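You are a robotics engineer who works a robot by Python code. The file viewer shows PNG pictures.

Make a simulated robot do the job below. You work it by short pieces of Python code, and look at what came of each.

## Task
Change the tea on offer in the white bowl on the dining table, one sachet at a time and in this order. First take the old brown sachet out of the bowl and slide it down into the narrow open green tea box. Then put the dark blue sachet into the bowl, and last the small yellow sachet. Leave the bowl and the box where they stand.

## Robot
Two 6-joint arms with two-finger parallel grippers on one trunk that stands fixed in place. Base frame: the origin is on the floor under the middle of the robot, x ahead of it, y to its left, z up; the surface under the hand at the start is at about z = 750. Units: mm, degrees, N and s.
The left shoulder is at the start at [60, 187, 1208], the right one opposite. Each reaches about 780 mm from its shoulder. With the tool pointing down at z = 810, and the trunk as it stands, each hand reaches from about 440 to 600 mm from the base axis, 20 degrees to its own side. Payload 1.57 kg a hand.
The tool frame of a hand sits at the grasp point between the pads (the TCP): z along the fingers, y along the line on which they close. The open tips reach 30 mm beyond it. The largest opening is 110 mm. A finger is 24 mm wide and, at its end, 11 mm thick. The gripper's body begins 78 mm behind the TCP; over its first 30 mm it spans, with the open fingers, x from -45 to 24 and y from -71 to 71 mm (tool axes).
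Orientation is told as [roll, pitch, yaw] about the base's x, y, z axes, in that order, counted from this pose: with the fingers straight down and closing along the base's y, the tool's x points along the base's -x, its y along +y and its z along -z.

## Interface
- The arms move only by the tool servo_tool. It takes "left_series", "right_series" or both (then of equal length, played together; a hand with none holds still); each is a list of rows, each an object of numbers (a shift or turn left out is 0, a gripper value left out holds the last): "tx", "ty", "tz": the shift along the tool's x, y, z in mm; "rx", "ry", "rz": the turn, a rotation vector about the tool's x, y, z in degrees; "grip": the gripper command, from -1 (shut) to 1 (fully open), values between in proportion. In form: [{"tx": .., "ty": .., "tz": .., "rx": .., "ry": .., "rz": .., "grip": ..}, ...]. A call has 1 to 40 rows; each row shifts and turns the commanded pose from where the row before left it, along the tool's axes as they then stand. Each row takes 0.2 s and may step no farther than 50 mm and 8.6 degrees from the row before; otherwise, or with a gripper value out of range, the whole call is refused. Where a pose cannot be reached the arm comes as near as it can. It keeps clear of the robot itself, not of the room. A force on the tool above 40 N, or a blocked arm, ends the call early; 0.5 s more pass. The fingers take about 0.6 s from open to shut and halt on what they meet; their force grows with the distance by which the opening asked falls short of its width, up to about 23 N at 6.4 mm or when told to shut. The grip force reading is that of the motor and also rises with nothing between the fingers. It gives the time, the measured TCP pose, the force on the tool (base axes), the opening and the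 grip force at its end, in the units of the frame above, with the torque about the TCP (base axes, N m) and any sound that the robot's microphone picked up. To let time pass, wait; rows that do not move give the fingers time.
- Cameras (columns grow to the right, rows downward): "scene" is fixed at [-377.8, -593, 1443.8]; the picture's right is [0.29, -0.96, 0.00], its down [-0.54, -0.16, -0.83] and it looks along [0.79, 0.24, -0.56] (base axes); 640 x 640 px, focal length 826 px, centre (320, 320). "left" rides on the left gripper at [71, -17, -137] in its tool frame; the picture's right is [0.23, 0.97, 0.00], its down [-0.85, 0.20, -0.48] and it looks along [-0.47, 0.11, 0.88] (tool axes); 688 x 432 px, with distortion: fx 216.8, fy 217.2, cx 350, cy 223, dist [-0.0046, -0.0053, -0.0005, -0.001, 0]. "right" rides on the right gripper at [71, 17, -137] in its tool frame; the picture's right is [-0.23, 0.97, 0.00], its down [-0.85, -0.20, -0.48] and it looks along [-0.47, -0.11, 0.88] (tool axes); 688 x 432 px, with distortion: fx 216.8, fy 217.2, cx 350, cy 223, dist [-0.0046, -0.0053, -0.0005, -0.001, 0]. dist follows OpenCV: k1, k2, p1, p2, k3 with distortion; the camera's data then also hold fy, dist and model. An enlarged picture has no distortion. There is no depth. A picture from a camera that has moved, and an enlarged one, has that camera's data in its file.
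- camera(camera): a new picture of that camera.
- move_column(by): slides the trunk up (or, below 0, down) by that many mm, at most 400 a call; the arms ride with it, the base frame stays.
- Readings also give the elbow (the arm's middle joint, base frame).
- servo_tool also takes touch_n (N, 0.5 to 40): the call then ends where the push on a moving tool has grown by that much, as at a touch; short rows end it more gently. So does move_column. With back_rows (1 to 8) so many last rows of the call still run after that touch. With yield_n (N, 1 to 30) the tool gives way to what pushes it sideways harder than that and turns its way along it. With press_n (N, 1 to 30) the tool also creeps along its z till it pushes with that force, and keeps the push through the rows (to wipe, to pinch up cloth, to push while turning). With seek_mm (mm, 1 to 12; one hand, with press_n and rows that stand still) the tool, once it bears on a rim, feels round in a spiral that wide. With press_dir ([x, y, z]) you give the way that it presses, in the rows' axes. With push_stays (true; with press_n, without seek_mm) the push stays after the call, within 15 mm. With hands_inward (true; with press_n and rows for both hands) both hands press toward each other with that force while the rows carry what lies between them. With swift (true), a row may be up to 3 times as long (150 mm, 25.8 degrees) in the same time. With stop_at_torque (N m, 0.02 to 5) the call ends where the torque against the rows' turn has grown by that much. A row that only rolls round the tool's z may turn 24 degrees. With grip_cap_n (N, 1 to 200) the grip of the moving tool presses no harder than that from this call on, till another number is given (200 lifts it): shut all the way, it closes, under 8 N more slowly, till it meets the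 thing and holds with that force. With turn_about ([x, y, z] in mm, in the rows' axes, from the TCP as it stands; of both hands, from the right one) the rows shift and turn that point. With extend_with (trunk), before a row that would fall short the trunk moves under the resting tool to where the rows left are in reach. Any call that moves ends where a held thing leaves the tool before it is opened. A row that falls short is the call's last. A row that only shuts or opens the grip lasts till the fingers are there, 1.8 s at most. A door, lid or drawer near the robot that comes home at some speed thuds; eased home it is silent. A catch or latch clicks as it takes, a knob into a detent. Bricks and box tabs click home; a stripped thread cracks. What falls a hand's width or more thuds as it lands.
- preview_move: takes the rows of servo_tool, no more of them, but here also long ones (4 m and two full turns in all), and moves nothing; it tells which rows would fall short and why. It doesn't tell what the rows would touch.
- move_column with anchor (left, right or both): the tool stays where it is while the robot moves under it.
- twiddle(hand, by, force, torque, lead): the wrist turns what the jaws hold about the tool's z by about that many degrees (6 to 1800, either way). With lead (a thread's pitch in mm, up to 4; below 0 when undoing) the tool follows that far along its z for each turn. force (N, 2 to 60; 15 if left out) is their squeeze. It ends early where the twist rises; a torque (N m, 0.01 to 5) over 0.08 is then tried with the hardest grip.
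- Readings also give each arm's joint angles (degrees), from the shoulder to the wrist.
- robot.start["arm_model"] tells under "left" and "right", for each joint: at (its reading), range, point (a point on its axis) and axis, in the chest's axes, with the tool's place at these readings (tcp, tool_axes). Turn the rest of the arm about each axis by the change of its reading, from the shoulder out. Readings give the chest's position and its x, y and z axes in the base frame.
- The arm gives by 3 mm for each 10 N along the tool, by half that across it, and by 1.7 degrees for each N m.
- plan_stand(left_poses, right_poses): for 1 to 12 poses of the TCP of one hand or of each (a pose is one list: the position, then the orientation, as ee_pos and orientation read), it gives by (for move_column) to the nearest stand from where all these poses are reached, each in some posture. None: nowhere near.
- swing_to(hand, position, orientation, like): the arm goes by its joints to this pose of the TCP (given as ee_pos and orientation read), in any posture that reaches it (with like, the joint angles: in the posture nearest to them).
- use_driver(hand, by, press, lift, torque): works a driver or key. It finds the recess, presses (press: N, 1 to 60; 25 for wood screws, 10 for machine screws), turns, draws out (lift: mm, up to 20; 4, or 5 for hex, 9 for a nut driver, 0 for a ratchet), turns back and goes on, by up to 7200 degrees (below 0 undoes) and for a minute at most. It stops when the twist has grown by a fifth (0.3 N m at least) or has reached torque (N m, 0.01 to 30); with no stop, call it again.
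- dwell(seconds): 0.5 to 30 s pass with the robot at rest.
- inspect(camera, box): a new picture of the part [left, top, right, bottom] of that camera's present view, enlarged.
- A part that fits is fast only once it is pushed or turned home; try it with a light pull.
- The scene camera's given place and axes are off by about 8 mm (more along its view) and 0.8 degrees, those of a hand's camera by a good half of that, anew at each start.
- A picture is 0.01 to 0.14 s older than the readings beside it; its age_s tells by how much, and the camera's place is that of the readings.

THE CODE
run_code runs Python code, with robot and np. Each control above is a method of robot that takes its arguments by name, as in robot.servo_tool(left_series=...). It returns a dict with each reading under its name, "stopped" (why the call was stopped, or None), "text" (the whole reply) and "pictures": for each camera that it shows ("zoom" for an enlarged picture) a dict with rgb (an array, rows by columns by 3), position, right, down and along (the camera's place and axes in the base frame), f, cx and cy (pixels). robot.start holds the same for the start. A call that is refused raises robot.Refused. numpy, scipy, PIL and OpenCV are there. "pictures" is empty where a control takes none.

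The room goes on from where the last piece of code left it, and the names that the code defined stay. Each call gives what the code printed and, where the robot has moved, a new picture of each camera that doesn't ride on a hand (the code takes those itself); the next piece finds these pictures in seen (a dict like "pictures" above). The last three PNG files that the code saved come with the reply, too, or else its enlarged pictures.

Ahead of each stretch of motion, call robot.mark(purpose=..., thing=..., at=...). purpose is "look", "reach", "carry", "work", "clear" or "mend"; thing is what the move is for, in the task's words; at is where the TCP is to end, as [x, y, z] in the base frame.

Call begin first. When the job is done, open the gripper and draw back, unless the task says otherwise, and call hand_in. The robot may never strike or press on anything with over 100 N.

Request:
begin()

```text
The code runs in /workdir/runs/start0.
t: 0.0
left_ee_pos: [405.3, -42.6, 1070.5]
left_orientation: [0.0, 0.1, 0.0]
left_ft_force: [-0.2, 0.2, -0.2]
left_moment: [-0.01, 0.01, 0.02]
left_gripper_width: 109.8
left_grip_force: 0.1
left_joint angles: [-33.6, 33.7, 0.0, 90.5, 0.1, 55.8, 33.6]
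left_elbow: [214.2, 82.6, 1428.6]
right_ee_pos: [356.2, -414.2, 1122.9]
right_orientation: [0.1, 0.1, -0.1]
right_ft_force: [0.1, -0.4, 0.7]
right_moment: [0.0, 0.05, -0.03]
right_gripper_width: 109.9
right_grip_force: 0.0
right_joint angles: [37.4, 21.6, 0.0, 97.9, 0.0, 60.5, -37.4]
right_elbow: [166.6, -270.0, 1461.9]
trunk travel left (down, up): [-736.0, 254.0]
chest position: [1.6, -1.2, 1208.1]
chest axes: [[1.0, 0.0002, -0.0011], [-0.0002, 1.0, 0.0013], [0.0011, -0.0013, 1.0]]
at 0 s; pictures: scene
```

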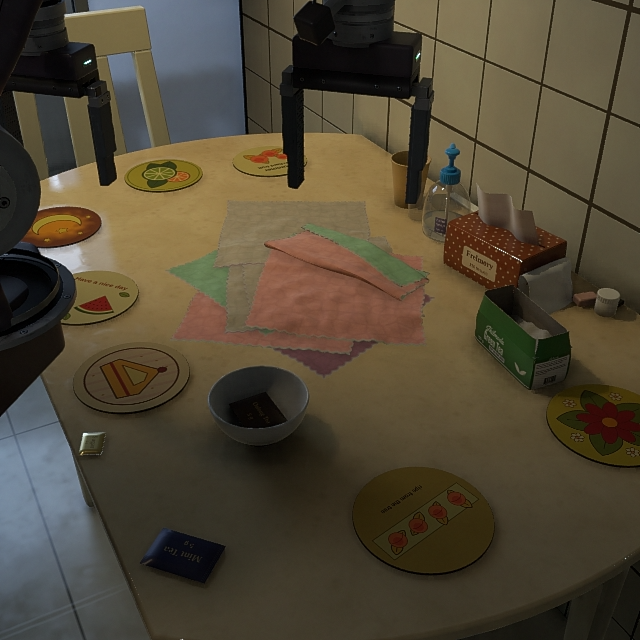

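```python
from PIL import Image
import json
print(robot.start.keys())
print(robot.start['arm_model'])
sc=robot.start['pictures']['scene']
print({k:v for k,v in sc.items() if k!='rgb'})
def save(p,name): Image.fromarray(np.asarray(p['rgb']).astype(np.uint8)).save(name)
z1=robot.inspect(camera='scene',box=[195,340,325,470])['pictures']['zoom']
z2=robot.inspect(camera='scene',box=[460,270,590,400])['pictures']['zoom']
z3=robot.inspect(camera='scene',box=[60,410,250,600])['pictures']['zoom']
save(z1,'z1.png');save(z2,'z2.png');save(z3,'z3.png')
print({k:v for k,v in z1.items() if k!='rgb'},z1['rgb'].shape)
```

```text
dict_keys(['stopped', 'text', 't', 'left_ee_pos', 'left_orientation', 'left_ft_force', 'left_moment', 'left_gripper_width', 'left_grip_force', 'left_joint angles', 'left_elbow', 'right_ee_pos', 'right_orientation', 'right_ft_force', 'right_moment', 'right_gripper_width', 'right_grip_force', 'right_joint angles', 'right_elbow', 'trunk travel left (down, up)', 'chest position', 'chest axes', 'pictures', 'arm_model'])
{'left': {'at': [-33.59, 33.65, 0.0, 90.51, 0.05, 55.81, 33.56], 'range': [[-129.0, 129.0], [-18.0, 155.0], [0.0, 0.0], [2.0, 147.0], [-164.0, 164.0], [-55.0, 115.0], [-172.0, 172.0]], 'point': [[58.8, 188.8, -99.8], [58.7, 188.9, 0.2], [98.2, 162.7, 71.6], [213.5, 86.2, 219.8], [284.6, 39.0, 202.4], [402.5, -39.3, 106.6], [402.6, -39.5, 36.6]], 'axis': [[-0.0011, 0.0013, 1.0], [0.5532, 0.833, -0.0005], [0.0, 0.0, 0.0], [0.5532, 0.833, -0.0005], [-0.6899, 0.4585, 0.5602], [0.5528, 0.8333, -0.0013], [-0.0011, 0.0023, 1.0]], 'slides': [False, False, False, False, False, False, False], 'tcp': [402.8, -39.9, -136.4], 'tool_axes': [[-1.0, 0.0001, -0.0011], [0.0001, 1.0, -0.0023], [0.0011, -0.0023, -1.0]]}, 'right': {'at': [37.42, 21.63, 0.0, 97.87, -0.02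, 60.49, -37.42], 'range': [[-129.0, 129.0], [-18.0, 155.0], [0.0, 0.0], [2.0, 147.0], [-164.0, 164.0], [-55.0, 115.0], [-172.0, 172.0]], 'point': [[58.8, -185.9, -99.4], [58.7, -185.8, 0.6], [83.7, -204.9, 80.4], [166.7, -268.3, 254.1], [235.4, -320.9, 243.7], [353.6, -411.3, 159.8], [353.7, -411.5, 89.8]], 'axis': [[0.0011, -0.0013, -1.0], [0.6076, 0.7942, -0.0004], [0.0, 0.0, 0.0], [0.6076, 0.7942, -0.0004], [0.6918, -0.5295, -0.491], [0.6075, 0.7943, -0.0006], [0.0011, -0.0016, -1.0]], 'slides': [False, False, False, False, False, False, False], 'tcp': [353.9, -411.7, -83.2], 'tool_axes': [[-1.0, -0.0002, -0.0011], [-0.0002, 1.0, -0.0016], [0.0011, -0.0016, -1.0]]}}
{'position': array([-377.8, -593. , 1443.8]), 'right': array([ 0.2883, -0.9575,  0.    ]), 'down': array([-0.5371, -0.1617, -0.8279]), 'along': array([ 0.7927,  0.2387, -0.5609]), 'f': 825.8, 'cx': 320.0, 'cy': 320.0, 'age_s': 0.107}
{'position': array([-377.8, -593. , 1443.8]), 'right': array([ 0.2883, -0.9575,  0.    ]), 'down': array([-0.5371, -0.1617, -0.8279]), 'along': array([ 0.7927,  0.2387, -0.5609]), 'f': 4065.7, 'cx': 615.4, 'cy': -98.5, 'age_s': 0.107} (640, 640, 3)
at 0 s; pictures: z1.png, z2.png, z3.png
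```

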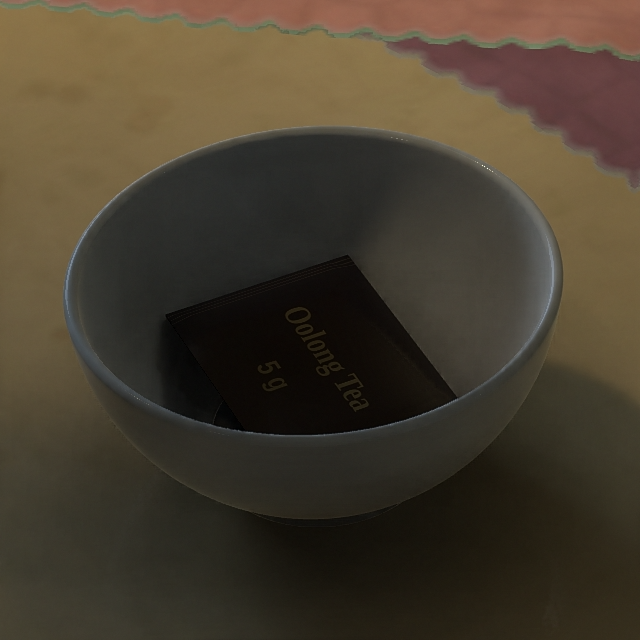

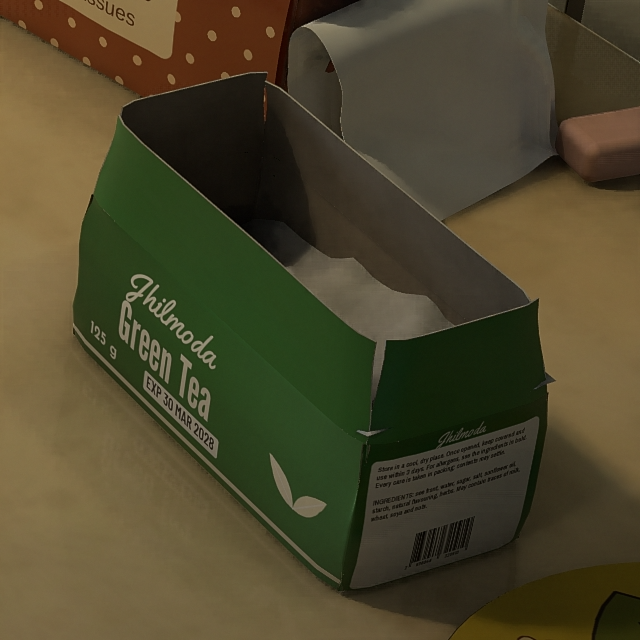

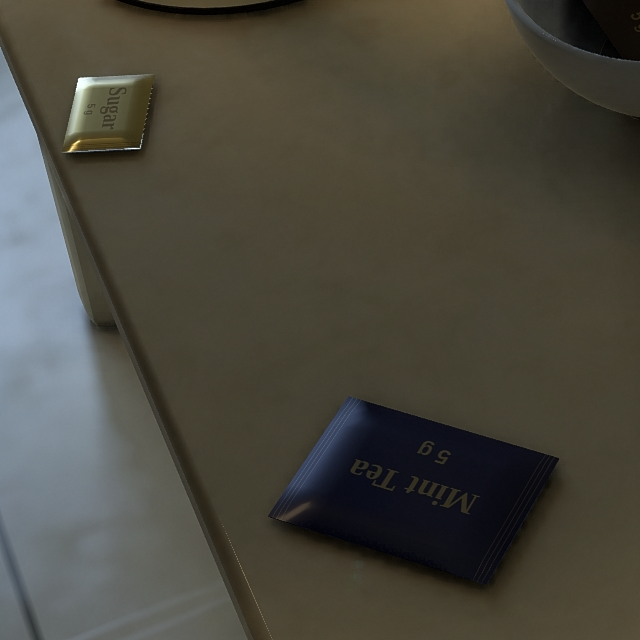

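```python
L0=robot.camera(camera='left')['pictures']['left']
R0=robot.camera(camera='right')['pictures']['right']
save(L0,'L0.png');save(R0,'R0.png')
print({k:v for k,v in L0.items() if k!='rgb'});print({k:v for k,v in R0.items() if k!='rgb'})
```

```text
{'position': array([ 333.4,  -59.9, 1206.7]), 'right': array([-2.263e-01,  9.740e-01,  3.000e-04]), 'down': array([0.8551, 0.1985, 0.479 ]), 'along': array([ 0.4666,  0.1087, -0.8778]), 'f': 216.8, 'cx': 350.0, 'cy': 223.0, 'fy': 217.2, 'dist': array([-0.0046, -0.0053, -0.0005, -0.001 ,  0.    ]), 'model': 'radial', 'age_s': 0.033}
{'position': array([ 286.4, -398.6, 1260.6]), 'right': array([0.2267, 0.9739, 0.0028]), 'down': array([ 0.8561, -0.2007,  0.4762]), 'along': array([ 0.4643, -0.1056, -0.8794]), 'f': 216.8, 'cx': 350.0, 'cy': 223.0, 'fy': 217.2, 'dist': array([-0.0046, -0.0053, -0.0005, -0.001 ,  0.    ]), 'model': 'radial', 'age_s': 0.035}
at 0 s; pictures: L0.png, R0.png
```

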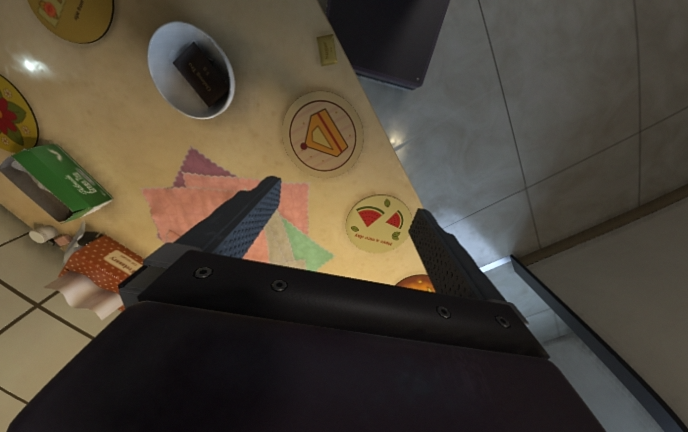

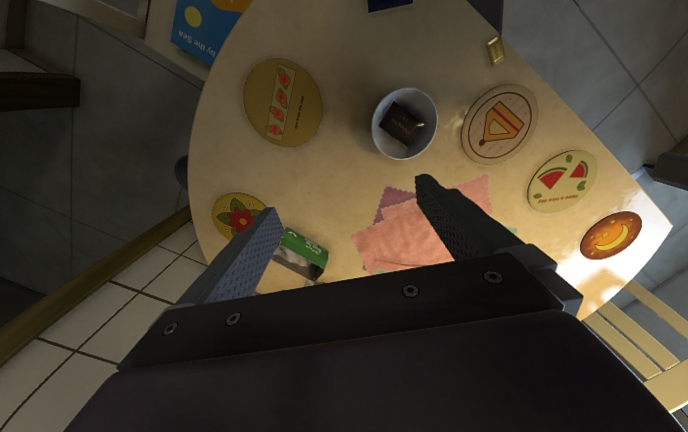

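```python
zr1=robot.inspect(camera='right',box=[360,78,450,168])['pictures']['zoom']
zl1=robot.inspect(camera='left',box=[135,10,255,130])['pictures']['zoom']
zl2=robot.inspect(camera='left',box=[0,125,125,250])['pictures']['zoom']
save(zr1,'a.png');save(zl1,'b.png');save(zl2,'c.png')
for z in (zr1,zl1,zl2): print({k:v for k,v in z.items() if k!='rgb'},z['rgb'].shape)
```

```text
{'position': array([ 286.4, -398.6, 1260.6]), 'right': array([0.2267, 0.9739, 0.0028]), 'down': array([ 0.8561, -0.2007,  0.4762]), 'along': array([ 0.4643, -0.1056, -0.8794]), 'f': 1037.5, 'cx': 78.9, 'cy': 696.0, 'age_s': 0.035} (433, 688, 3)
{'position': array([ 333.4,  -59.9, 1206.7]), 'right': array([-2.263e-01,  9.740e-01,  3.000e-04]), 'down': array([0.8551, 0.1985, 0.479 ]), 'along': array([ 0.4666,  0.1087, -0.8778]), 'f': 746.5, 'cx': 887.9, 'cy': 752.9, 'age_s': 0.033} (433, 688, 3)
{'position': array([ 333.4,  -59.9, 1206.7]), 'right': array([-2.263e-01,  9.740e-01,  3.000e-04]), 'down': array([0.8551, 0.1985, 0.479 ]), 'along': array([ 0.4666,  0.1087, -0.8778]), 'f': 705.2, 'cx': 1320.7, 'cy': 339.1, 'age_s': 0.033} (433, 688, 3)
at 0 s; pictures: a.png, b.png, c.png
```

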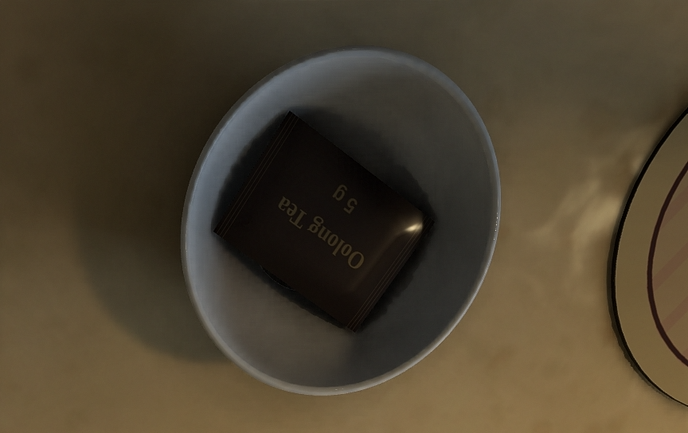

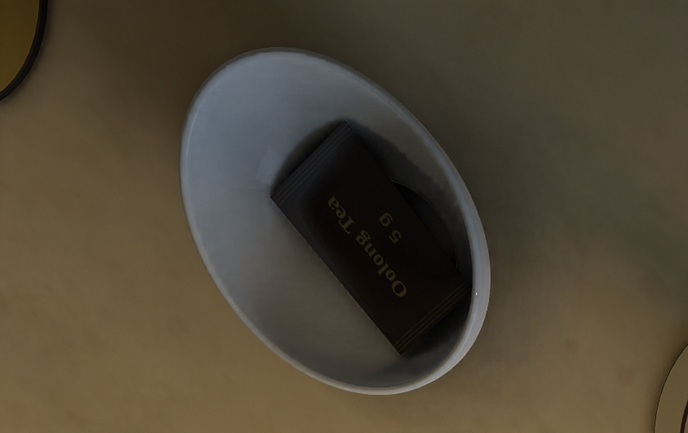

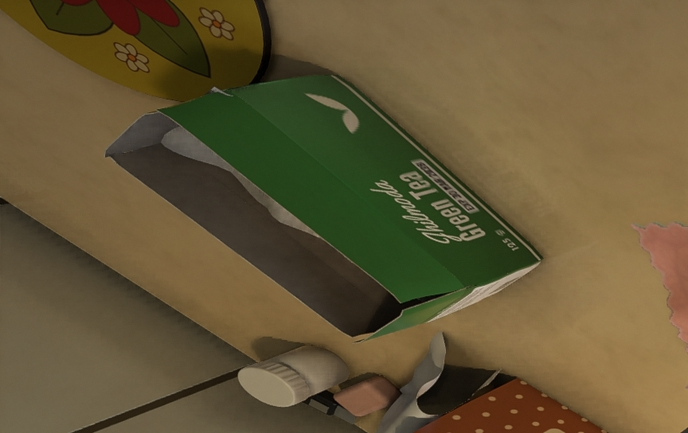

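```python
import cv2
from scipy.spatial.transform import Rotation as Rot
np.set_printoptions(precision=1,suppress=True)
def ray(p,u,v):
    if 'dist' in p:
        K=np.array([[p['f'],0,p['cx']],[0,p['fy'],p['cy']],[0,0,1]])
        x,y=cv2.undistortPoints(np.array([[[u,v]]],float),K,np.array(p['dist']))[0,0]
    else:
        x=(u-p['cx'])/p['f'];y=(v-p['cy'])/p['f']
    d=np.array(p['right'])*x+np.array(p['down'])*y+np.array(p['along'])
    return np.array(p['position'],float),d/np.linalg.norm(d)
def onz(p,u,v,z):
    o,d=ray(p,u,v);return o+d*(z-o[2])/d[2]
def tri(*obs):
    A=np.zeros((3,3));b=np.zeros(3);rs=[ray(*o) for o in obs]
    for o,d in rs:
        M=np.eye(3)-np.outer(d,d);A+=M;b+=M@o
    X=np.linalg.solve(A,b)
    return X,np.array([np.linalg.norm(np.cross(X-o,d)) for o,d in rs])
def proj(p,X):
    d=np.array(X,float)-p['position'];x=d@p['right'];y=d@p['down'];z=d@p['along']
    x=x/z;y=y/z
    if 'dist' in p:
        k1,k2,p1,p2,k3=p['dist'];r2=x*x+y*y;s=1+k1*r2+k2*r2*r2
        x,y=x*s+2*p1*x*y+p2*(r2+2*x*x),y*s+p1*(r2+2*y*y)+2*p2*x*y
    return np.array([p['cx']+p['f']*x,p['cy']+p.get('fy',p['f'])*y]).T
print('A',tri((z1,165,315),(zr1,436,218)))
print('B',tri((z1,348,256),(zr1,357,333),(zl1,401,354)))
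print('B',tri((zr1,357,333),(zl1,401,354)))
print('C',tri((zr1,214,232),(zl1,271,197)))
print('D',tri((zr1,290,112),(zl1,345,121)))
print('box bottom far',tri((z2,73,331),(zl2,541,260)))
print('box bottom near',tri((z2,343,591),(zl2,334,74)))
print('box top front near',tri((z2,377,341),(zl2,160,111)))
print('box top back near',tri((z2,538,298),(zl2,106,153)))
print('box top back far',tri((z2,266,73),(zl2,357,341)))
print('box top front far',tri((z2,121,112),(zl2,401,303)))
zr2=robot.inspect(camera='right',box=[460,20,530,80])['pictures']['zoom']
zl3=robot.inspect(camera='left',box=[295,20,365,80])['pictures']['zoom']
zr3=robot.inspect(camera='right',box=[255,215,345,295])['pictures']['zoom']
save(zr2,'a.png');save(zl3,'b.png');save(zr3,'c.png')
```

```text
A (array([ 351.2, -255.5,  777.7]), array([1.4, 1.4]))
B (array([ 389.7, -294.1,  779.9]), array([5. , 0.8, 4.3]))
B (array([ 390.7, -295.7,  783.6]), array([1.4, 1.4]))
C (array([ 337.1, -350.1,  781.6]), array([2.1, 2.1]))
D (array([ 300.5, -313.2,  782.7]), array([2.3, 2.3]))
box bottom far (array([ 625.1, -528.8,  757.8]), array([7., 7.]))
box bottom near (array([ 523.7, -615.3,  757.6]), array([6.4, 6.4]))
box top front near (array([ 530.3, -612. ,  834.8]), array([5.9, 5.9]))
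box top back near (array([ 561.2, -650.8,  835.2]), array([5.4, 5.4]))
box top back far (array([ 656.8, -570.5,  834.5]), array([5.7, 5.7]))
box top front far (array([ 621.8, -533.6,  835.7]), array([5.8, 5.8]))
at 0 s; pictures: a.png, b.png, c.png
```

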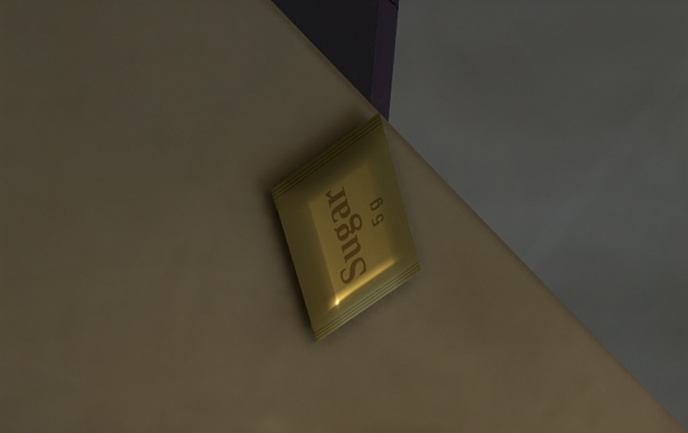

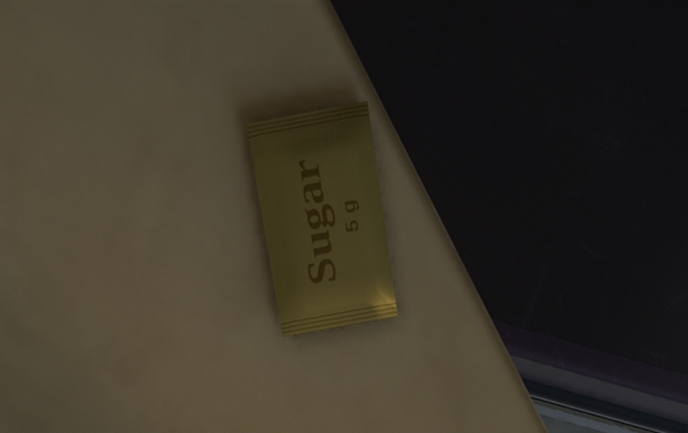

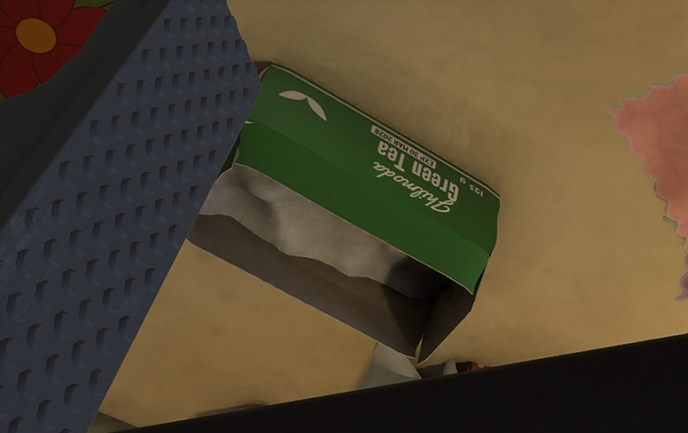

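```python
def bright(p,g=0.6):
    a=np.asarray(p['rgb']).astype(float)/255
    return {'rgb':np.clip(a**g*255,0,255)}
z4=robot.inspect(camera='scene',box=[50,250,220,420])['pictures']['zoom']
zr4=robot.inspect(camera='right',box=[450,75,610,215])['pictures']['zoom']
zl4=robot.inspect(camera='left',box=[270,85,420,255])['pictures']['zoom']
save(z4,'a.png');save(zr4,'b.png');save(zl4,'c.png')
```

```text
at 0 s; pictures: a.png, b.png, c.png
```

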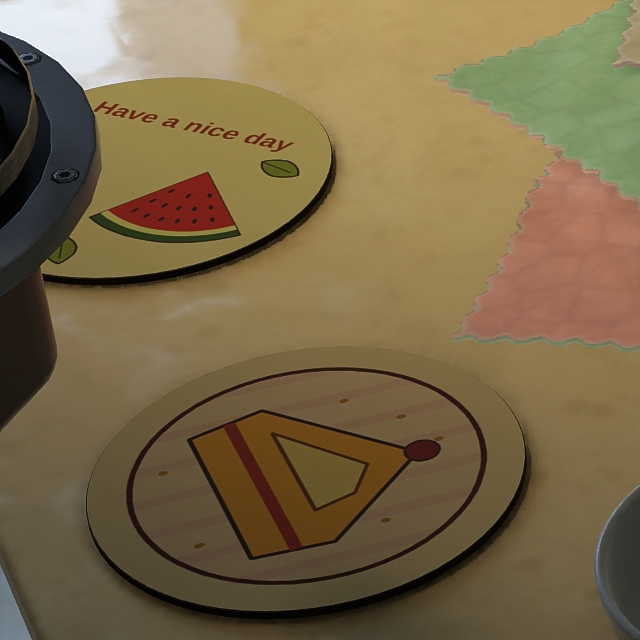

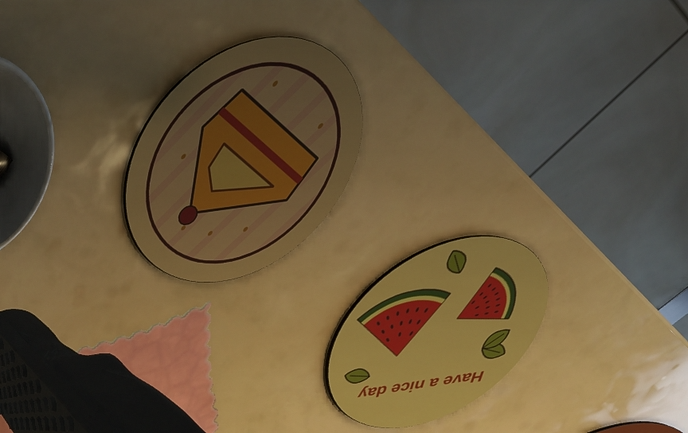

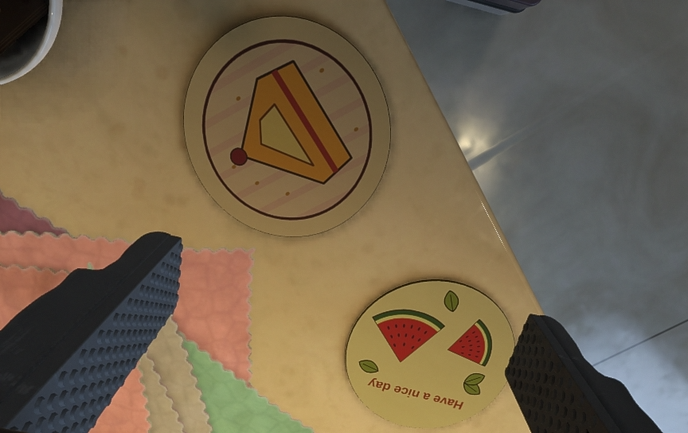

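```python
from scipy.optimize import least_squares
for z in (z1,z2,z3,z4,sc): z['cam']='s'
for z in (zr1,zr2,zr3,zr4,R0): z['cam']='r'
for z in (zl1,zl2,zl3,zl4,L0): z['cam']='l'
OBS={
'bA':[(z1,165,315),(zr1,436,218)],
'bB':[(z1,348,256),(zr1,357,333),(zl1,401,354)],
'bC':[(zr1,214,232),(zl1,271,197)],
'bD':[(zr1,290,112),(zl1,345,121)],
'box_bf':[(z2,73,331),(zl2,541,260),(zr3,499,197)],
'box_bn':[(z2,343,591),(zl2,334,74),(zr3,272,63)],
'box_tfn':[(z2,377,341),(zl2,160,111),(zr3,236,163)],
'box_tbn':[(z2,538,298),(zl2,106,153)],
'box_tbf':[(z2,266,73),(zl2,357,341),(zr3,418,363)],
'box_tff':[(z2,121,116),(zl2,401,303),(zr3,473,295)],
'sA':[(z3,78,77),(zr2,423,268),(zl3,397,316)],
'sB':[(z3,156,74),(zr2,316,341),(zl3,283,335)],
'sC':[(z3,141,151),(zr2,272,191),(zl3,247,124)],
'sD':[(z3,63,152),(zr2,381,114),(zl3,368,102)],
'cherry':[(z4,422,450),(zr4,188,215),(zl4,239,156.5)],
'ck1':[(z4,189,440),(zr4,318,159),(zl4,351.5,158)],
'ck2':[(z4,250,559),(zr4,242,90),(zl4,293,61)],
'melon':[(z4,208,172),(zr4,397,356),(zl4,402,362)],
'leaf':[(z4,280,168),(zr4,357,376),(zl4,368.5,367)],
}
def corr(p,c):
    # c: 3 shifts, 3 rotvec(deg) in camera's axes
    q=dict(p);M=np.array([p['right'],p['down'],p['along']]).T
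    q['position']=np.array(p['position'])+M@c[:3]
    M2=M@Rot.from_rotvec(c[3:],degrees=True).as_matrix()
    q['right'],q['down'],q['along']=M2.T
    return q
def BA(OBS,planes,verbose=True):
    names=list(OBS);X0=np.array([tri(*OBS[n])[0] for n in names])
    def res(x):
        C={'s':x[:6],'l':x[6:12],'r':x[12:18]};X=x[18:].reshape(-1,3);r=[]
        for n,P in zip(names,X):
            for p,u,v in OBS[n]:
                r+=list((proj(corr(p,C[p['cam']]),P)-[u,v])/1.5)
        r+=list(C['s']/[5,5,8,.5,.5,.5])+list(C['l']/[2.7,2.7,4,.27,.27,.27])+list(C['r']/[2.7,2.7,4,.27,.27,.27])
        for ns,z0,s0,s1 in planes:
            zz=np.array([X[names.index(n),2] for n in ns]);r+=list((zz-zz.mean())/s1)+[(zz.mean()-z0)/s0]
        return np.array(r)
    s=least_squares(res,np.r_[np.zeros(18),X0.ravel()],loss='soft_l1')
    x=s.x;C={'s':x[:6],'l':x[6:12],'r':x[12:18]};P=dict(zip(names,x[18:].reshape(-1,3)))
    if verbose:
        print({k:np.round(v,2).tolist() for k,v in C.items()})
        for n in names: print(n,P[n],[np.round(np.linalg.norm(proj(corr(p,C[p['cam']]),P[n])-[u,v]),1) for p,u,v in OBS[n]])
    return C,P
C,P=BA(OBS,[(['cherry','ck1','ck2','melon','leaf'],754,4,0.5)])
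cc=lambda p:corr(p,C[p['cam']])
```

```text
{'s': [3.97, -2.32, -17.11, 0.13, 0.26, 0.13], 'l': [0.22, -0.17, 0.32, 0.05, 0.0, 0.17], 'r': [0.83, -0.88, 6.73, -0.16, -0.02, -0.11]}
bA [ 353.6 -260.4  781.7] [np.float64(0.0), np.float64(0.1)]
bB [ 391.6 -296.8  780.1] [np.float64(0.4), np.float64(1.6), np.float64(0.9)]
bC [ 338.1 -350.8  779.5] [np.float64(0.5), np.float64(0.5)]
bD [ 301.6 -314.1  779.9] [np.float64(0.5), np.float64(0.6)]
box_bf [ 629.7 -537.9  754.6] [np.float64(1.5), np.float64(2.6), np.float64(1.0)]
box_bn [ 527.4 -625.3  754. ] [np.float64(1.0), np.float64(1.8), np.float64(0.9)]
box_tfn [ 534.3 -622.5  832.4] [np.float64(0.4), np.float64(0.5), np.float64(1.1)]
box_tbn [ 566.6 -662.5  832.5] [np.float64(0.9), np.float64(2.1)]
box_tbf [ 663.5 -581.2  831.9] [np.float64(1.5), np.float64(1.3), np.float64(1.1)]
box_tff [ 627.6 -543.5  832.6] [np.float64(0.5), np.float64(0.7), np.float64(0.3)]
sA [277.5 -93.  755.6] [np.float64(0.8), np.float64(2.2), np.float64(1.8)]
sB [ 287.6 -119.4  754.7] [np.float64(1.2), np.float64(1.0), np.float64(0.8)]
sC [ 250.5 -133.6  754. ] [np.float64(1.1), np.float64(1.3), np.float64(0.5)]
sD [ 240.7 -107.4  755. ] [np.float64(0.8), np.float64(0.5), np.float64(0.2)]
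cherry [ 424.  -131.9  756.7] [np.float64(0.5), np.float64(0.6), np.float64(0.4)]
ck1 [405.5 -46.1 756.6] [np.float64(0.3), np.float64(0.5), np.float64(0.2)]
ck2 [ 349.5 -101.4  756.7] [np.float64(0.9), np.float64(0.9), np.float64(0.7)]
melon [573.9  38.4 756.7] [np.float64(0.9), np.float64(0.4), np.float64(2.2)]
leaf [585.3  10.5 756.7] [np.float64(0.3), np.float64(0.6), np.float64(0.4)]
at 0 s; pictures: none, as the robot has not moved
```

```python
rim_s=[(65,300),(80,240),(130,185),(200,148),(320,127),(420,139),(500,178),(550,232),(563,280)]
rim_r=[(181,250),(195,165),(240,98),(300,60),(360,47),(430,66),(485,130),(501,205),(480,285),(420,360),(330,395),(250,378),(200,320)]
rim_l=[(181,160),(200,90),(270,47),(350,70),(420,125),(470,205),(491,290),(470,355),(390,395),(300,372),(230,305),(192,230)]
def rimres(x):
    r=[]
    for p,pts in ((z1,rim_s),(zr1,rim_r),(zl1,rim_l)):
        for u,v in pts:
            X=onz(cc(p),u,v,x[2]);r.append(np.hypot(*(X[:2]-x[:2]))-x[3])
    return r
s=least_squares(rimres,[345,-305,810,62]);print(s.x,np.array(s.fun))
blue=[onz(cc(z3),u,v,756) for u,v in [(349,397),(559,458),(485,586),(269,517)]]
blue=np.array(blue);print(blue,blue.mean(0),[np.linalg.norm(blue[i]-blue[i-1]) for i in range(4)])
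for g in ('b','s'):
    Q=np.array([P[g+k] for k in 'ABCD']);print(g,Q.mean(0),[np.linalg.norm(Q[i]-Q[i-1]) for i in range(4)],[np.degrees(np.arctan2(*(Q[i]-Q[i-1])[1::-1])) for i in range(4)])
Q=blue;print([np.degrees(np.arctan2(*(Q[i]-Q[i-1])[1::-1])) for i in range(4)])
Q=np.array([P[k] for k in ('box_tfn','box_tbn','box_tbf','box_tff')]);print(Q.mean(0),[np.linalg.norm(Q[i]-Q[i-1]) for i in range(4)],[np.degrees(np.arctan2(*(Q[i]-Q[i-1])[1::-1])) for i in range(4)])
a=robot.inspect(camera='scene',box=[205,355,312,462])['pictures']['zoom'];save(bright(a,0.5),'a.png')
a=robot.inspect(camera='scene',box=[130,500,237,607])['pictures']['zoom'];save(bright(a,0.5),'b.png')
a=robot.inspect(camera='right',box=[375,95,430,150])['pictures']['zoom'];save(bright(a,0.5),'c.png')
```

```text
[ 347.3 -305.   808.1   62.9] [-0.7 -0.   0.7  1.3  1.   0.5 -1.1 -1.2 -1.   0.2  0.8  0.6 -0.3 -0.3
 -0.6 -1.3 -1.  -1.6 -1.1 -0.3  0.9 -0.1  0.1  0.7  1.2 -0.7 -0.6  0.1
  2.7  1.7 -0.9  0.5  0.1 -0.1]
[[ 163.4 -257.8  756. ]
 [ 159.3 -333.2  756. ]
 [ 106.6 -330.1  756. ]
 [ 111.6 -255.   756. ]] [ 135.2 -294.   756. ] [np.float64(51.88622162755677), np.float64(75.52769525712692), np.float64(52.80504483839708), np.float64(75.29365420218166)]
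b [ 346.2 -305.5  780.3] [np.float64(74.73764741093403), np.float64(52.66133536505064), np.float64(76.02719681387855), np.float64(51.74711906402778)] [np.float64(45.934670313425485), np.float64(-43.719625859450694), np.float64(-134.74432682651292), np.float64(134.84237047178237)]
s [ 264.1 -113.3  754.8] [np.float64(39.577855174607166), np.float64(28.164291254673838), np.float64(39.75214165918257), np.float64(27.977546132616958)] [np.float64(21.252696579713902), np.float64(-69.15019879813175), np.float64(-159.02654385306877), np.float64(110.49621768300305)]
[np.float64(-3.0525720775311322), np.float64(-93.15129039327002), np.float64(176.68568367717862), np.float64(86.14960469258611)]
[ 598.  -602.4  832.3] [np.float64(122.33459667448136), np.float64(51.38914171285346), np.float64(126.51262148173645), np.float64(52.05657594964631)] [np.float64(-139.74098841013267), np.float64(-51.00356070559192), np.float64(39.99356513370437), np.float64(133.610938332606)]
at 0 s; pictures: a.png, b.png, c.png
```

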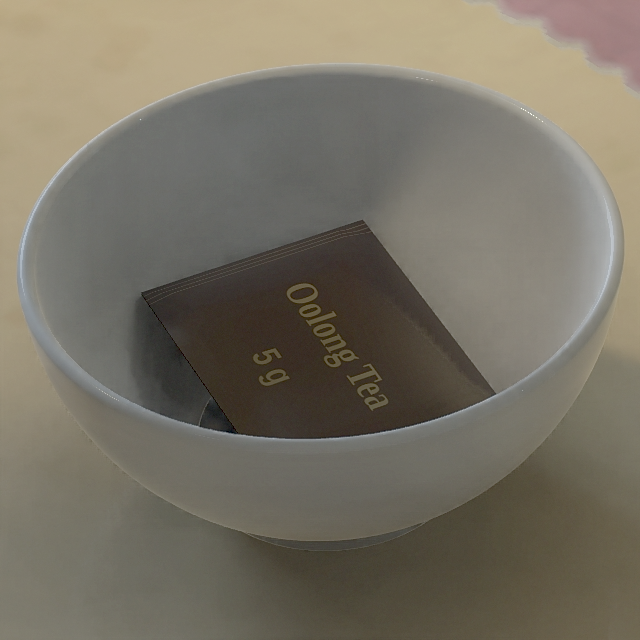

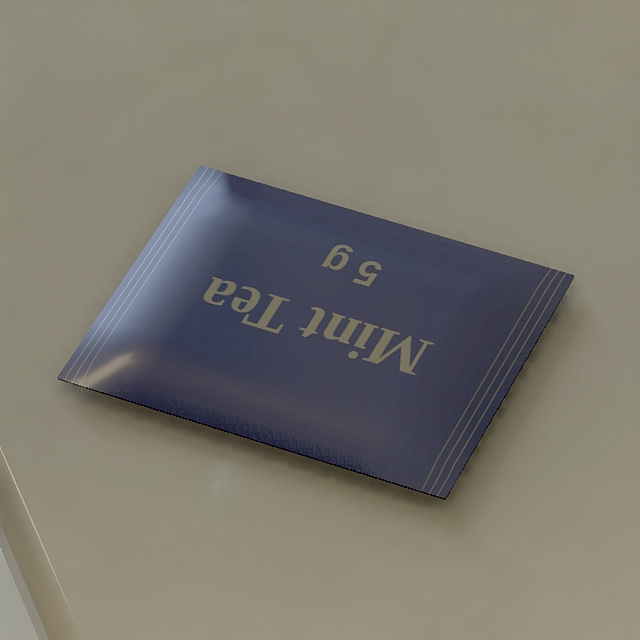

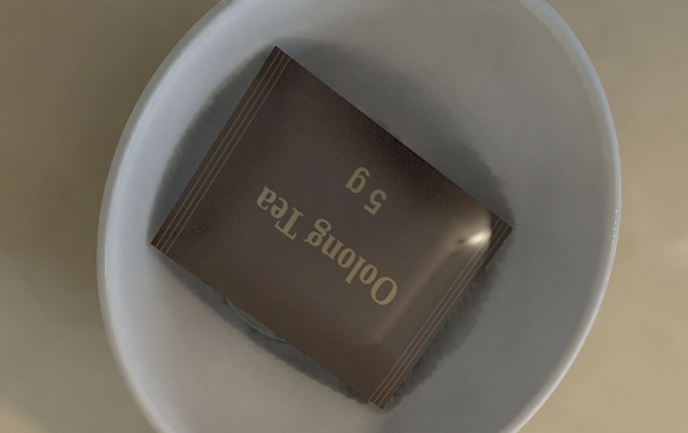

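```python
z5=robot.inspect(camera='scene',box=[475,265,582,372])['pictures']['zoom'];save(bright(z5,0.5),'a.png');z5['cam']='s'
zr5=robot.inspect(camera='right',box=[268,235,332,288])['pictures']['zoom'];save(bright(zr5,0.5),'b.png');zr5['cam']='r'
zl5=robot.inspect(camera='left',box=[0,150,90,225])['pictures']['zoom'];save(bright(zl5,0.5),'c.png');zl5['cam']='l'
```

```text
at 0 s; pictures: a.png, b.png, c.png
```

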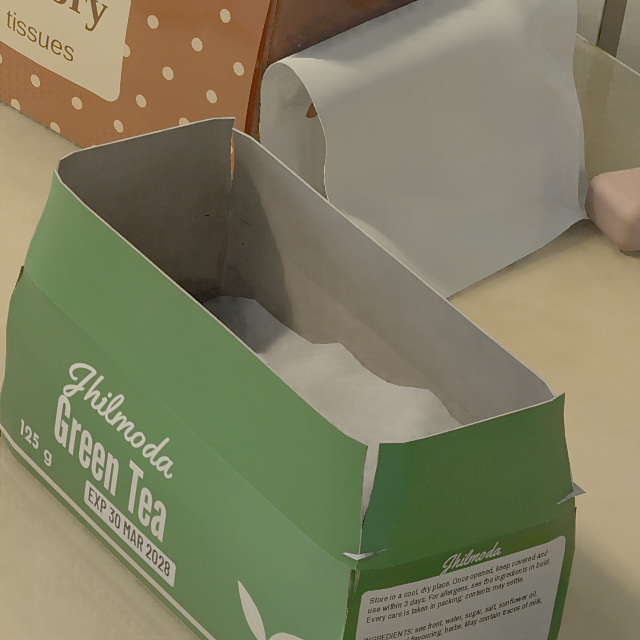

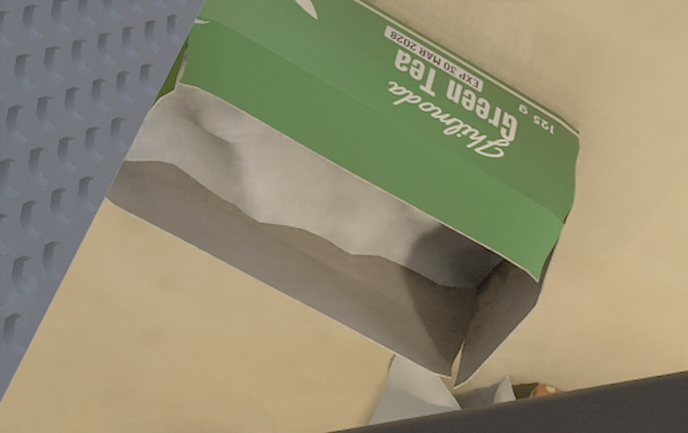

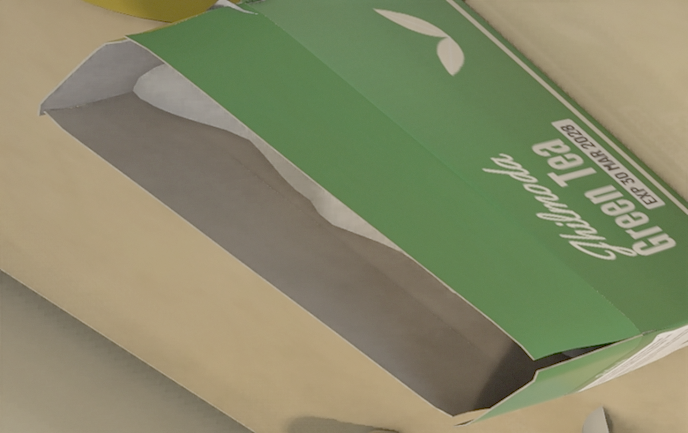

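```python
bc=np.array([598,-602.4,0]);ba=np.radians(40.1)
bl=np.array([np.cos(ba),np.sin(ba),0]);bs=np.array([np.sin(ba),-np.cos(ba),0])
def inbox(X): d=np.array(X)-bc;return np.array([d@bl,d@bs,d[2]])
for ob in ([(z5,428,390),(zr5,258,221),(zl5,330,223)],[(z5,340,343),(zr5,352,254)],[(z5,222,296),(zr5,476,289)],[(zr5,125,161),(zl5,134,90)],[(z5,358,556),(zl5,238,8)],[(z5,22,272),(zr5,565,221),(zl5,640,332)]):
    X,e=tri(*[(cc(p),u,v) for p,u,v in ob]);print(X,inbox(X),e)
for k in P:
    if k.startswith('box'): print(k,inbox(P[k]))
print(inbox(onz(cc(z2),516,540,754)))
```

```text
[ 608.8 -635.6  800.3] [-13.1  32.3 800.3] [0.4 0.4 0.7]
[ 634.1 -614.2  792.6] [ 20.   32.3 792.6] [0. 0.]
[ 670.1 -584.7  777.4] [ 66.6  32.9 777.4] [0.2 0.2]
[ 564.9 -658.9  814.7] [-61.7  21.9 814.7] [1.9 1.9]
[ 530.5 -624.5  805.3] [-65.9 -26.6 805.3] [0. 0.]
[ 629.1 -538.4  802.9] [ 65.  -28.9 802.9] [0.9 0.2 1. ]
box_bf [ 65.8 -28.9 754.6]
box_bn [-68.7 -28.  754. ]
box_tfn [-61.7 -25.7 832.4]
box_tbn [-62.7  25.7 832.5]
box_tbf [ 63.8  25.9 831.9]
box_tff [ 60.6 -26.  832.6]
[-69.5  29.3 754. ]
at 0 s; pictures: none, as the robot has not moved
```

```python
z6=robot.inspect(camera='scene',box=[270,50,450,230])['pictures']['zoom'];save(bright(z6,0.45),'a.png');z6['cam']='s'
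z7=robot.inspect(camera='scene',box=[40,70,170,200])['pictures']['zoom'];save(bright(z7,0.45),'b.png');z7['cam']='s'
zr6=robot.inspect(camera='right',box=[200,150,520,320])['pictures']['zoom'];save(bright(zr6,0.5),'c.png');zr6['cam']='r'
for T,zz in ((robot.start['right_ee_pos'],z6),(robot.start['left_ee_pos'],z7),(robot.start['right_ee_pos'],zr6)):
    for sy in (1,-1):
        print(sy,[ (dx,dy,proj(cc(zz),np.array(T)+[dx,sy*dy,-30])) for dx in (-12,12) for dy in (55,66)])
T=robot.start['right_ee_pos']
for sy in (1,-1):
    print(sy,[ (dx,dy,proj(zr6,np.array(T)+[dx,sy*dy,-30])) for dx in (-12,12) for dy in (55,66)])
```

```text
1 [(-12, 55, array([ 95.1, 503.9])), (-12, 66, array([ 58.7, 499.2])), (12, 55, array([120.1, 470.1])), (12, 66, array([ 84.5, 465.7]))]
-1 [(-12, 55, array([471.8, 552.4])), (-12, 66, array([510.8, 557.4])), (12, 55, array([489. , 516.5])), (12, 66, array([527.2, 521.3]))]
1 [(-12, 55, array([-113.4,  526.7])), (-12, 66, array([-152.4,  521.4])), (12, 55, array([-58.2, 488.5])), (12, 66, array([-96.6, 483.4]))]
-1 [(-12, 55, array([288.1, 581.2])), (-12, 66, array([329.5, 586.8])), (12, 55, array([337. , 540.9])), (12, 66, array([377.7, 546.3]))]
1 [(-12, 55, array([463.8,  83.3])), (-12, 66, array([495.4,  76.3])), (12, 55, array([469. , 144.6])), (12, 66, array([498.6, 138.5]))]
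-1 [(-12, 55, array([171. , 148.2])), (-12, 66, array([143.8, 154.2])), (12, 55, array([193.4, 201.8])), (12, 66, array([167.8, 207.1]))]
1 [(-12, 55, array([460. ,  86.2])), (-12, 66, array([490.3,  79.5])), (12, 55, array([465.3, 145. ])), (12, 66, array([493.8, 139.1]))]
-1 [(-12, 55, array([178.5, 149.1])), (-12, 66, array([152.3, 154.9])), (12, 55, array([199.8, 200.7])), (12, 66, array([175. , 205.9]))]
at 0 s; pictures: a.png, b.png, c.png
```

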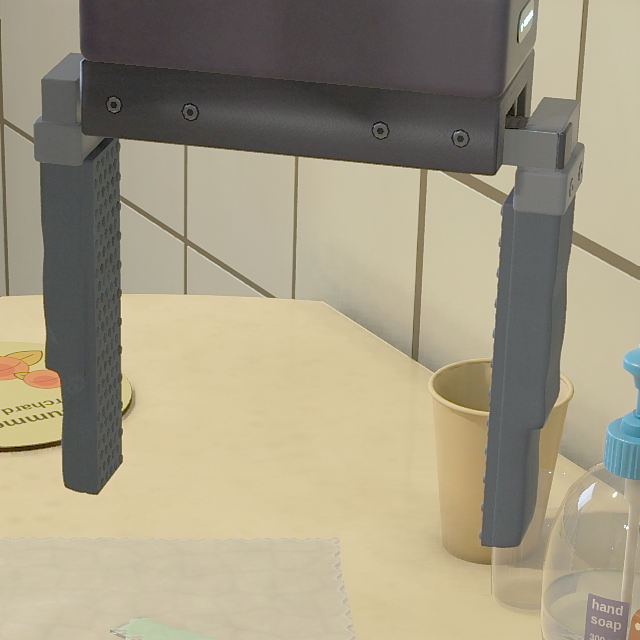

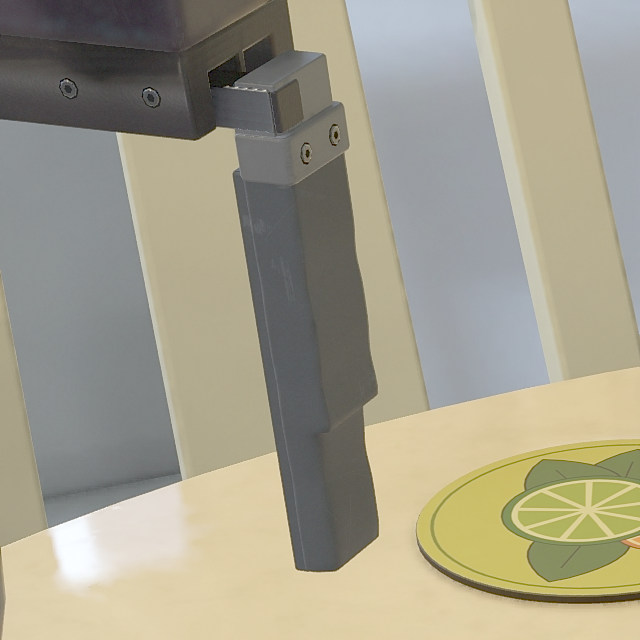

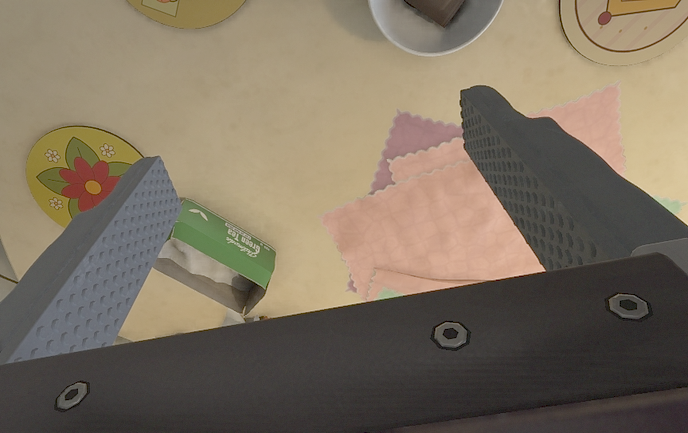

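```python
R00=np.diag([-1.,1,-1])
def ori2R(o): return Rot.from_euler('xyz',o,degrees=True).as_matrix()@R00
def R2ori(R): return Rot.from_matrix(R@R00).as_euler('xyz',degrees=True)
st=robot.start
HP={'r':(np.array(st['right_ee_pos']),ori2R(st['right_orientation'])),'l':(np.array(st['left_ee_pos']),ori2R(st['left_orientation']))}
# model m: sx, sy1, sy2, sz, w, gy, tz
def mp(m,k):
    sx,y1,y2,sz,w,gy,tz=m
    return np.array({'s1':[sx,y2,sz],'s2':[sx,y1,sz],'s3':[sx,-y1,sz],'s4':[sx,-y2,sz],'pn':[w,gy,tz],'pf':[-w,gy,tz],'mn':[w,-gy,tz],'mf':[-w,-gy,tz]}[k])
HO=[('r','s1',z6,114,104),('r','s2',z6,190,112),('r','s3',z6,380,130),('r','s4',z6,460,138),
('r','s1',zr6,628,306),('r','s2',zr6,450,335),('r','s3',zr6,72,396),('r','s4',R0,170,328),
('l','s3',z7,69,89),('l','s4',z7,151,97),('l','s3',L0,279,285),('l','s4',L0,203,272),('l','s2',L0,444,312),('l','s1',L0,504,322),
('r','pn',z6,98,493),('r','pf',z6,121,462),('r','mn',z6,483,545),('l','mn',z7,297,569),
('r','pn',zr6,461,91),('r','pf',zr6,464,138),('r','mn',zr6,160,156),('r','mf',zr6,179,198),
('l','mn',L0,280,178),('l','pn',L0,419,209)]
def BA2(OBS,planes):
    names=list(OBS);X0=np.array([tri(*OBS[n])[0] for n in names])
    def res(x):
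        C={'s':x[:6],'l':x[6:12],'r':x[12:18]};m=x[18:25];X=x[25:].reshape(-1,3);r=[]
        for h,k,p,u,v in HO:
            r+=list((proj(corr(p,C[p['cam']]),HP[h][0]+HP[h][1]@mp(m,k))-[u,v])/2)
        for n,P in zip(names,X):
            for p,u,v in OBS[n]:
                r+=list((proj(corr(p,C[p['cam']]),P)-[u,v])/1.5)
        r+=list(C['s']/[5,5,10,.5,.5,.5])+list(C['l']/[2.7,2.7,5,.27,.27,.27])+list(C['r']/[2.7,2.7,5,.27,.27,.27])
        r+=[(m[5]-55.5)/1,(m[6]-29.5)/1]
        for ns,z0,s0,s1 in planes:
            zz=np.array([X[names.index(n),2] for n in ns]);r+=list((zz-zz.mean())/s1)+[(zz.mean()-z0)/s0]
        return np.array(r)
    s=least_squares(res,np.r_[np.zeros(18),24,25,46,-85,10,55,30,X0.ravel()],loss='soft_l1')
    x=s.x;C={'s':x[:6],'l':x[6:12],'r':x[12:18]};P=dict(zip(names,x[25:].reshape(-1,3)))
    print({k:np.round(v,2).tolist() for k,v in C.items()},x[18:25]);print(s.fun[:2*len(HO)]*2)
    for n in names: print(n,P[n],[float(np.round(np.linalg.norm(proj(corr(p,C[p['cam']]),P[n])-[u,v]),1)) for p,u,v in OBS[n]])
    return C,P
PL=[(['cherry','ck1','ck2','melon','leaf'],754,4,0.5)]
C,P=BA2(OBS,PL)
s=least_squares(rimres,[345,-305,810,62]);print(s.x)
blue=np.array([onz(cc(z3),u,v,755) for u,v in [(349,397),(559,458),(485,586),(269,517)]]);print(blue,blue.mean(0))
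for g in ('b','s'):
    Q=np.array([P[g+k] for k in 'ABCD']);print(g,Q.mean(0),np.array([np.linalg.norm(Q[i]-Q[i-1]) for i in range(4)]))
```

```text
{'s': [4.65, -2.25, -12.5, 0.11, 0.15, 0.06], 'l': [0.95, 1.04, 4.1, 0.17, 0.04, 0.11], 'r': [4.37, -1.99, 9.42, -0.3, -0.09, -0.22]} [ 21.5  25.1  45.8 -87.5   9.4  55.8  29.3]
[ 0.8 -0.2  1.1 -0.7  1.  -0.1  0.8 -0.2  0.4  0.3  0.4 -0.3 -0.4 -1.
  0.   0.4 -0.8 -0.1 -0.2  0.7  0.1  0.2 -0.2  0.5 -0.5  0.  -1.2 -0.6
 -0.1  0.4 -3.1  4.9 -1.4 -1.2 -0.3 -0.2 -0.2  0.1  0.9  2.1 -0.  -0.
 -0.5  0.6  1.1  0.5 -1.1 -0.6]
bA [ 355.3 -258.9  779.8] [0.5, 0.8]
bB [ 393.4 -295.1  778.2] [0.5, 1.7, 0.7]
bC [ 340.  -348.8  778.1] [0.1, 0.1]
bD [ 303.6 -312.2  778.5] [0.1, 0.2]
box_bf [ 631.8 -535.4  752.6] [1.6, 2.0, 1.3]
box_bn [ 529.6 -622.9  752.1] [1.0, 1.5, 0.9]
box_tfn [ 536.6 -620.1  830.2] [0.6, 0.5, 1.2]
box_tbn [ 569.  -659.9  830.3] [1.0, 2.5]
box_tbf [ 665.8 -578.5  829.7] [1.4, 1.9, 0.8]
box_tff [ 629.8 -540.9  830.4] [0.4, 0.4, 0.6]
sA [279.3 -91.9 753.5] [1.1, 2.1, 1.9]
sB [ 289.4 -118.2  752.7] [1.0, 1.0, 0.6]
sC [ 252.3 -132.4  752. ] [1.3, 1.5, 0.6]
sD [ 242.5 -106.3  752.9] [0.6, 0.7, 0.3]
cherry [ 425.5 -130.4  754.7] [0.5, 0.6, 0.2]
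ck1 [406.8 -44.8 754.6] [0.3, 0.4, 0.1]
ck2 [ 351.1 -100.1  754.6] [1.0, 0.9, 0.8]
melon [574.8  39.8 754.6] [0.6, 0.3, 1.9]
leaf [586.2  12.  754.6] [0.4, 0.7, 0.2]
[ 349.1 -303.2  806.3   62.7]
[[ 164.8 -257.1  755. ]
 [ 160.8 -332.3  755. ]
 [ 108.3 -329.4  755. ]
 [ 113.1 -254.5  755. ]] [ 136.8 -293.3  755. ]
b [ 348.1 -303.7  778.7] [74.3 52.7 75.7 51.6]
s [ 265.9 -112.2  752.8] [39.5 28.1 39.7 27.9]
at 0 s; pictures: none, as the robot has not moved
```

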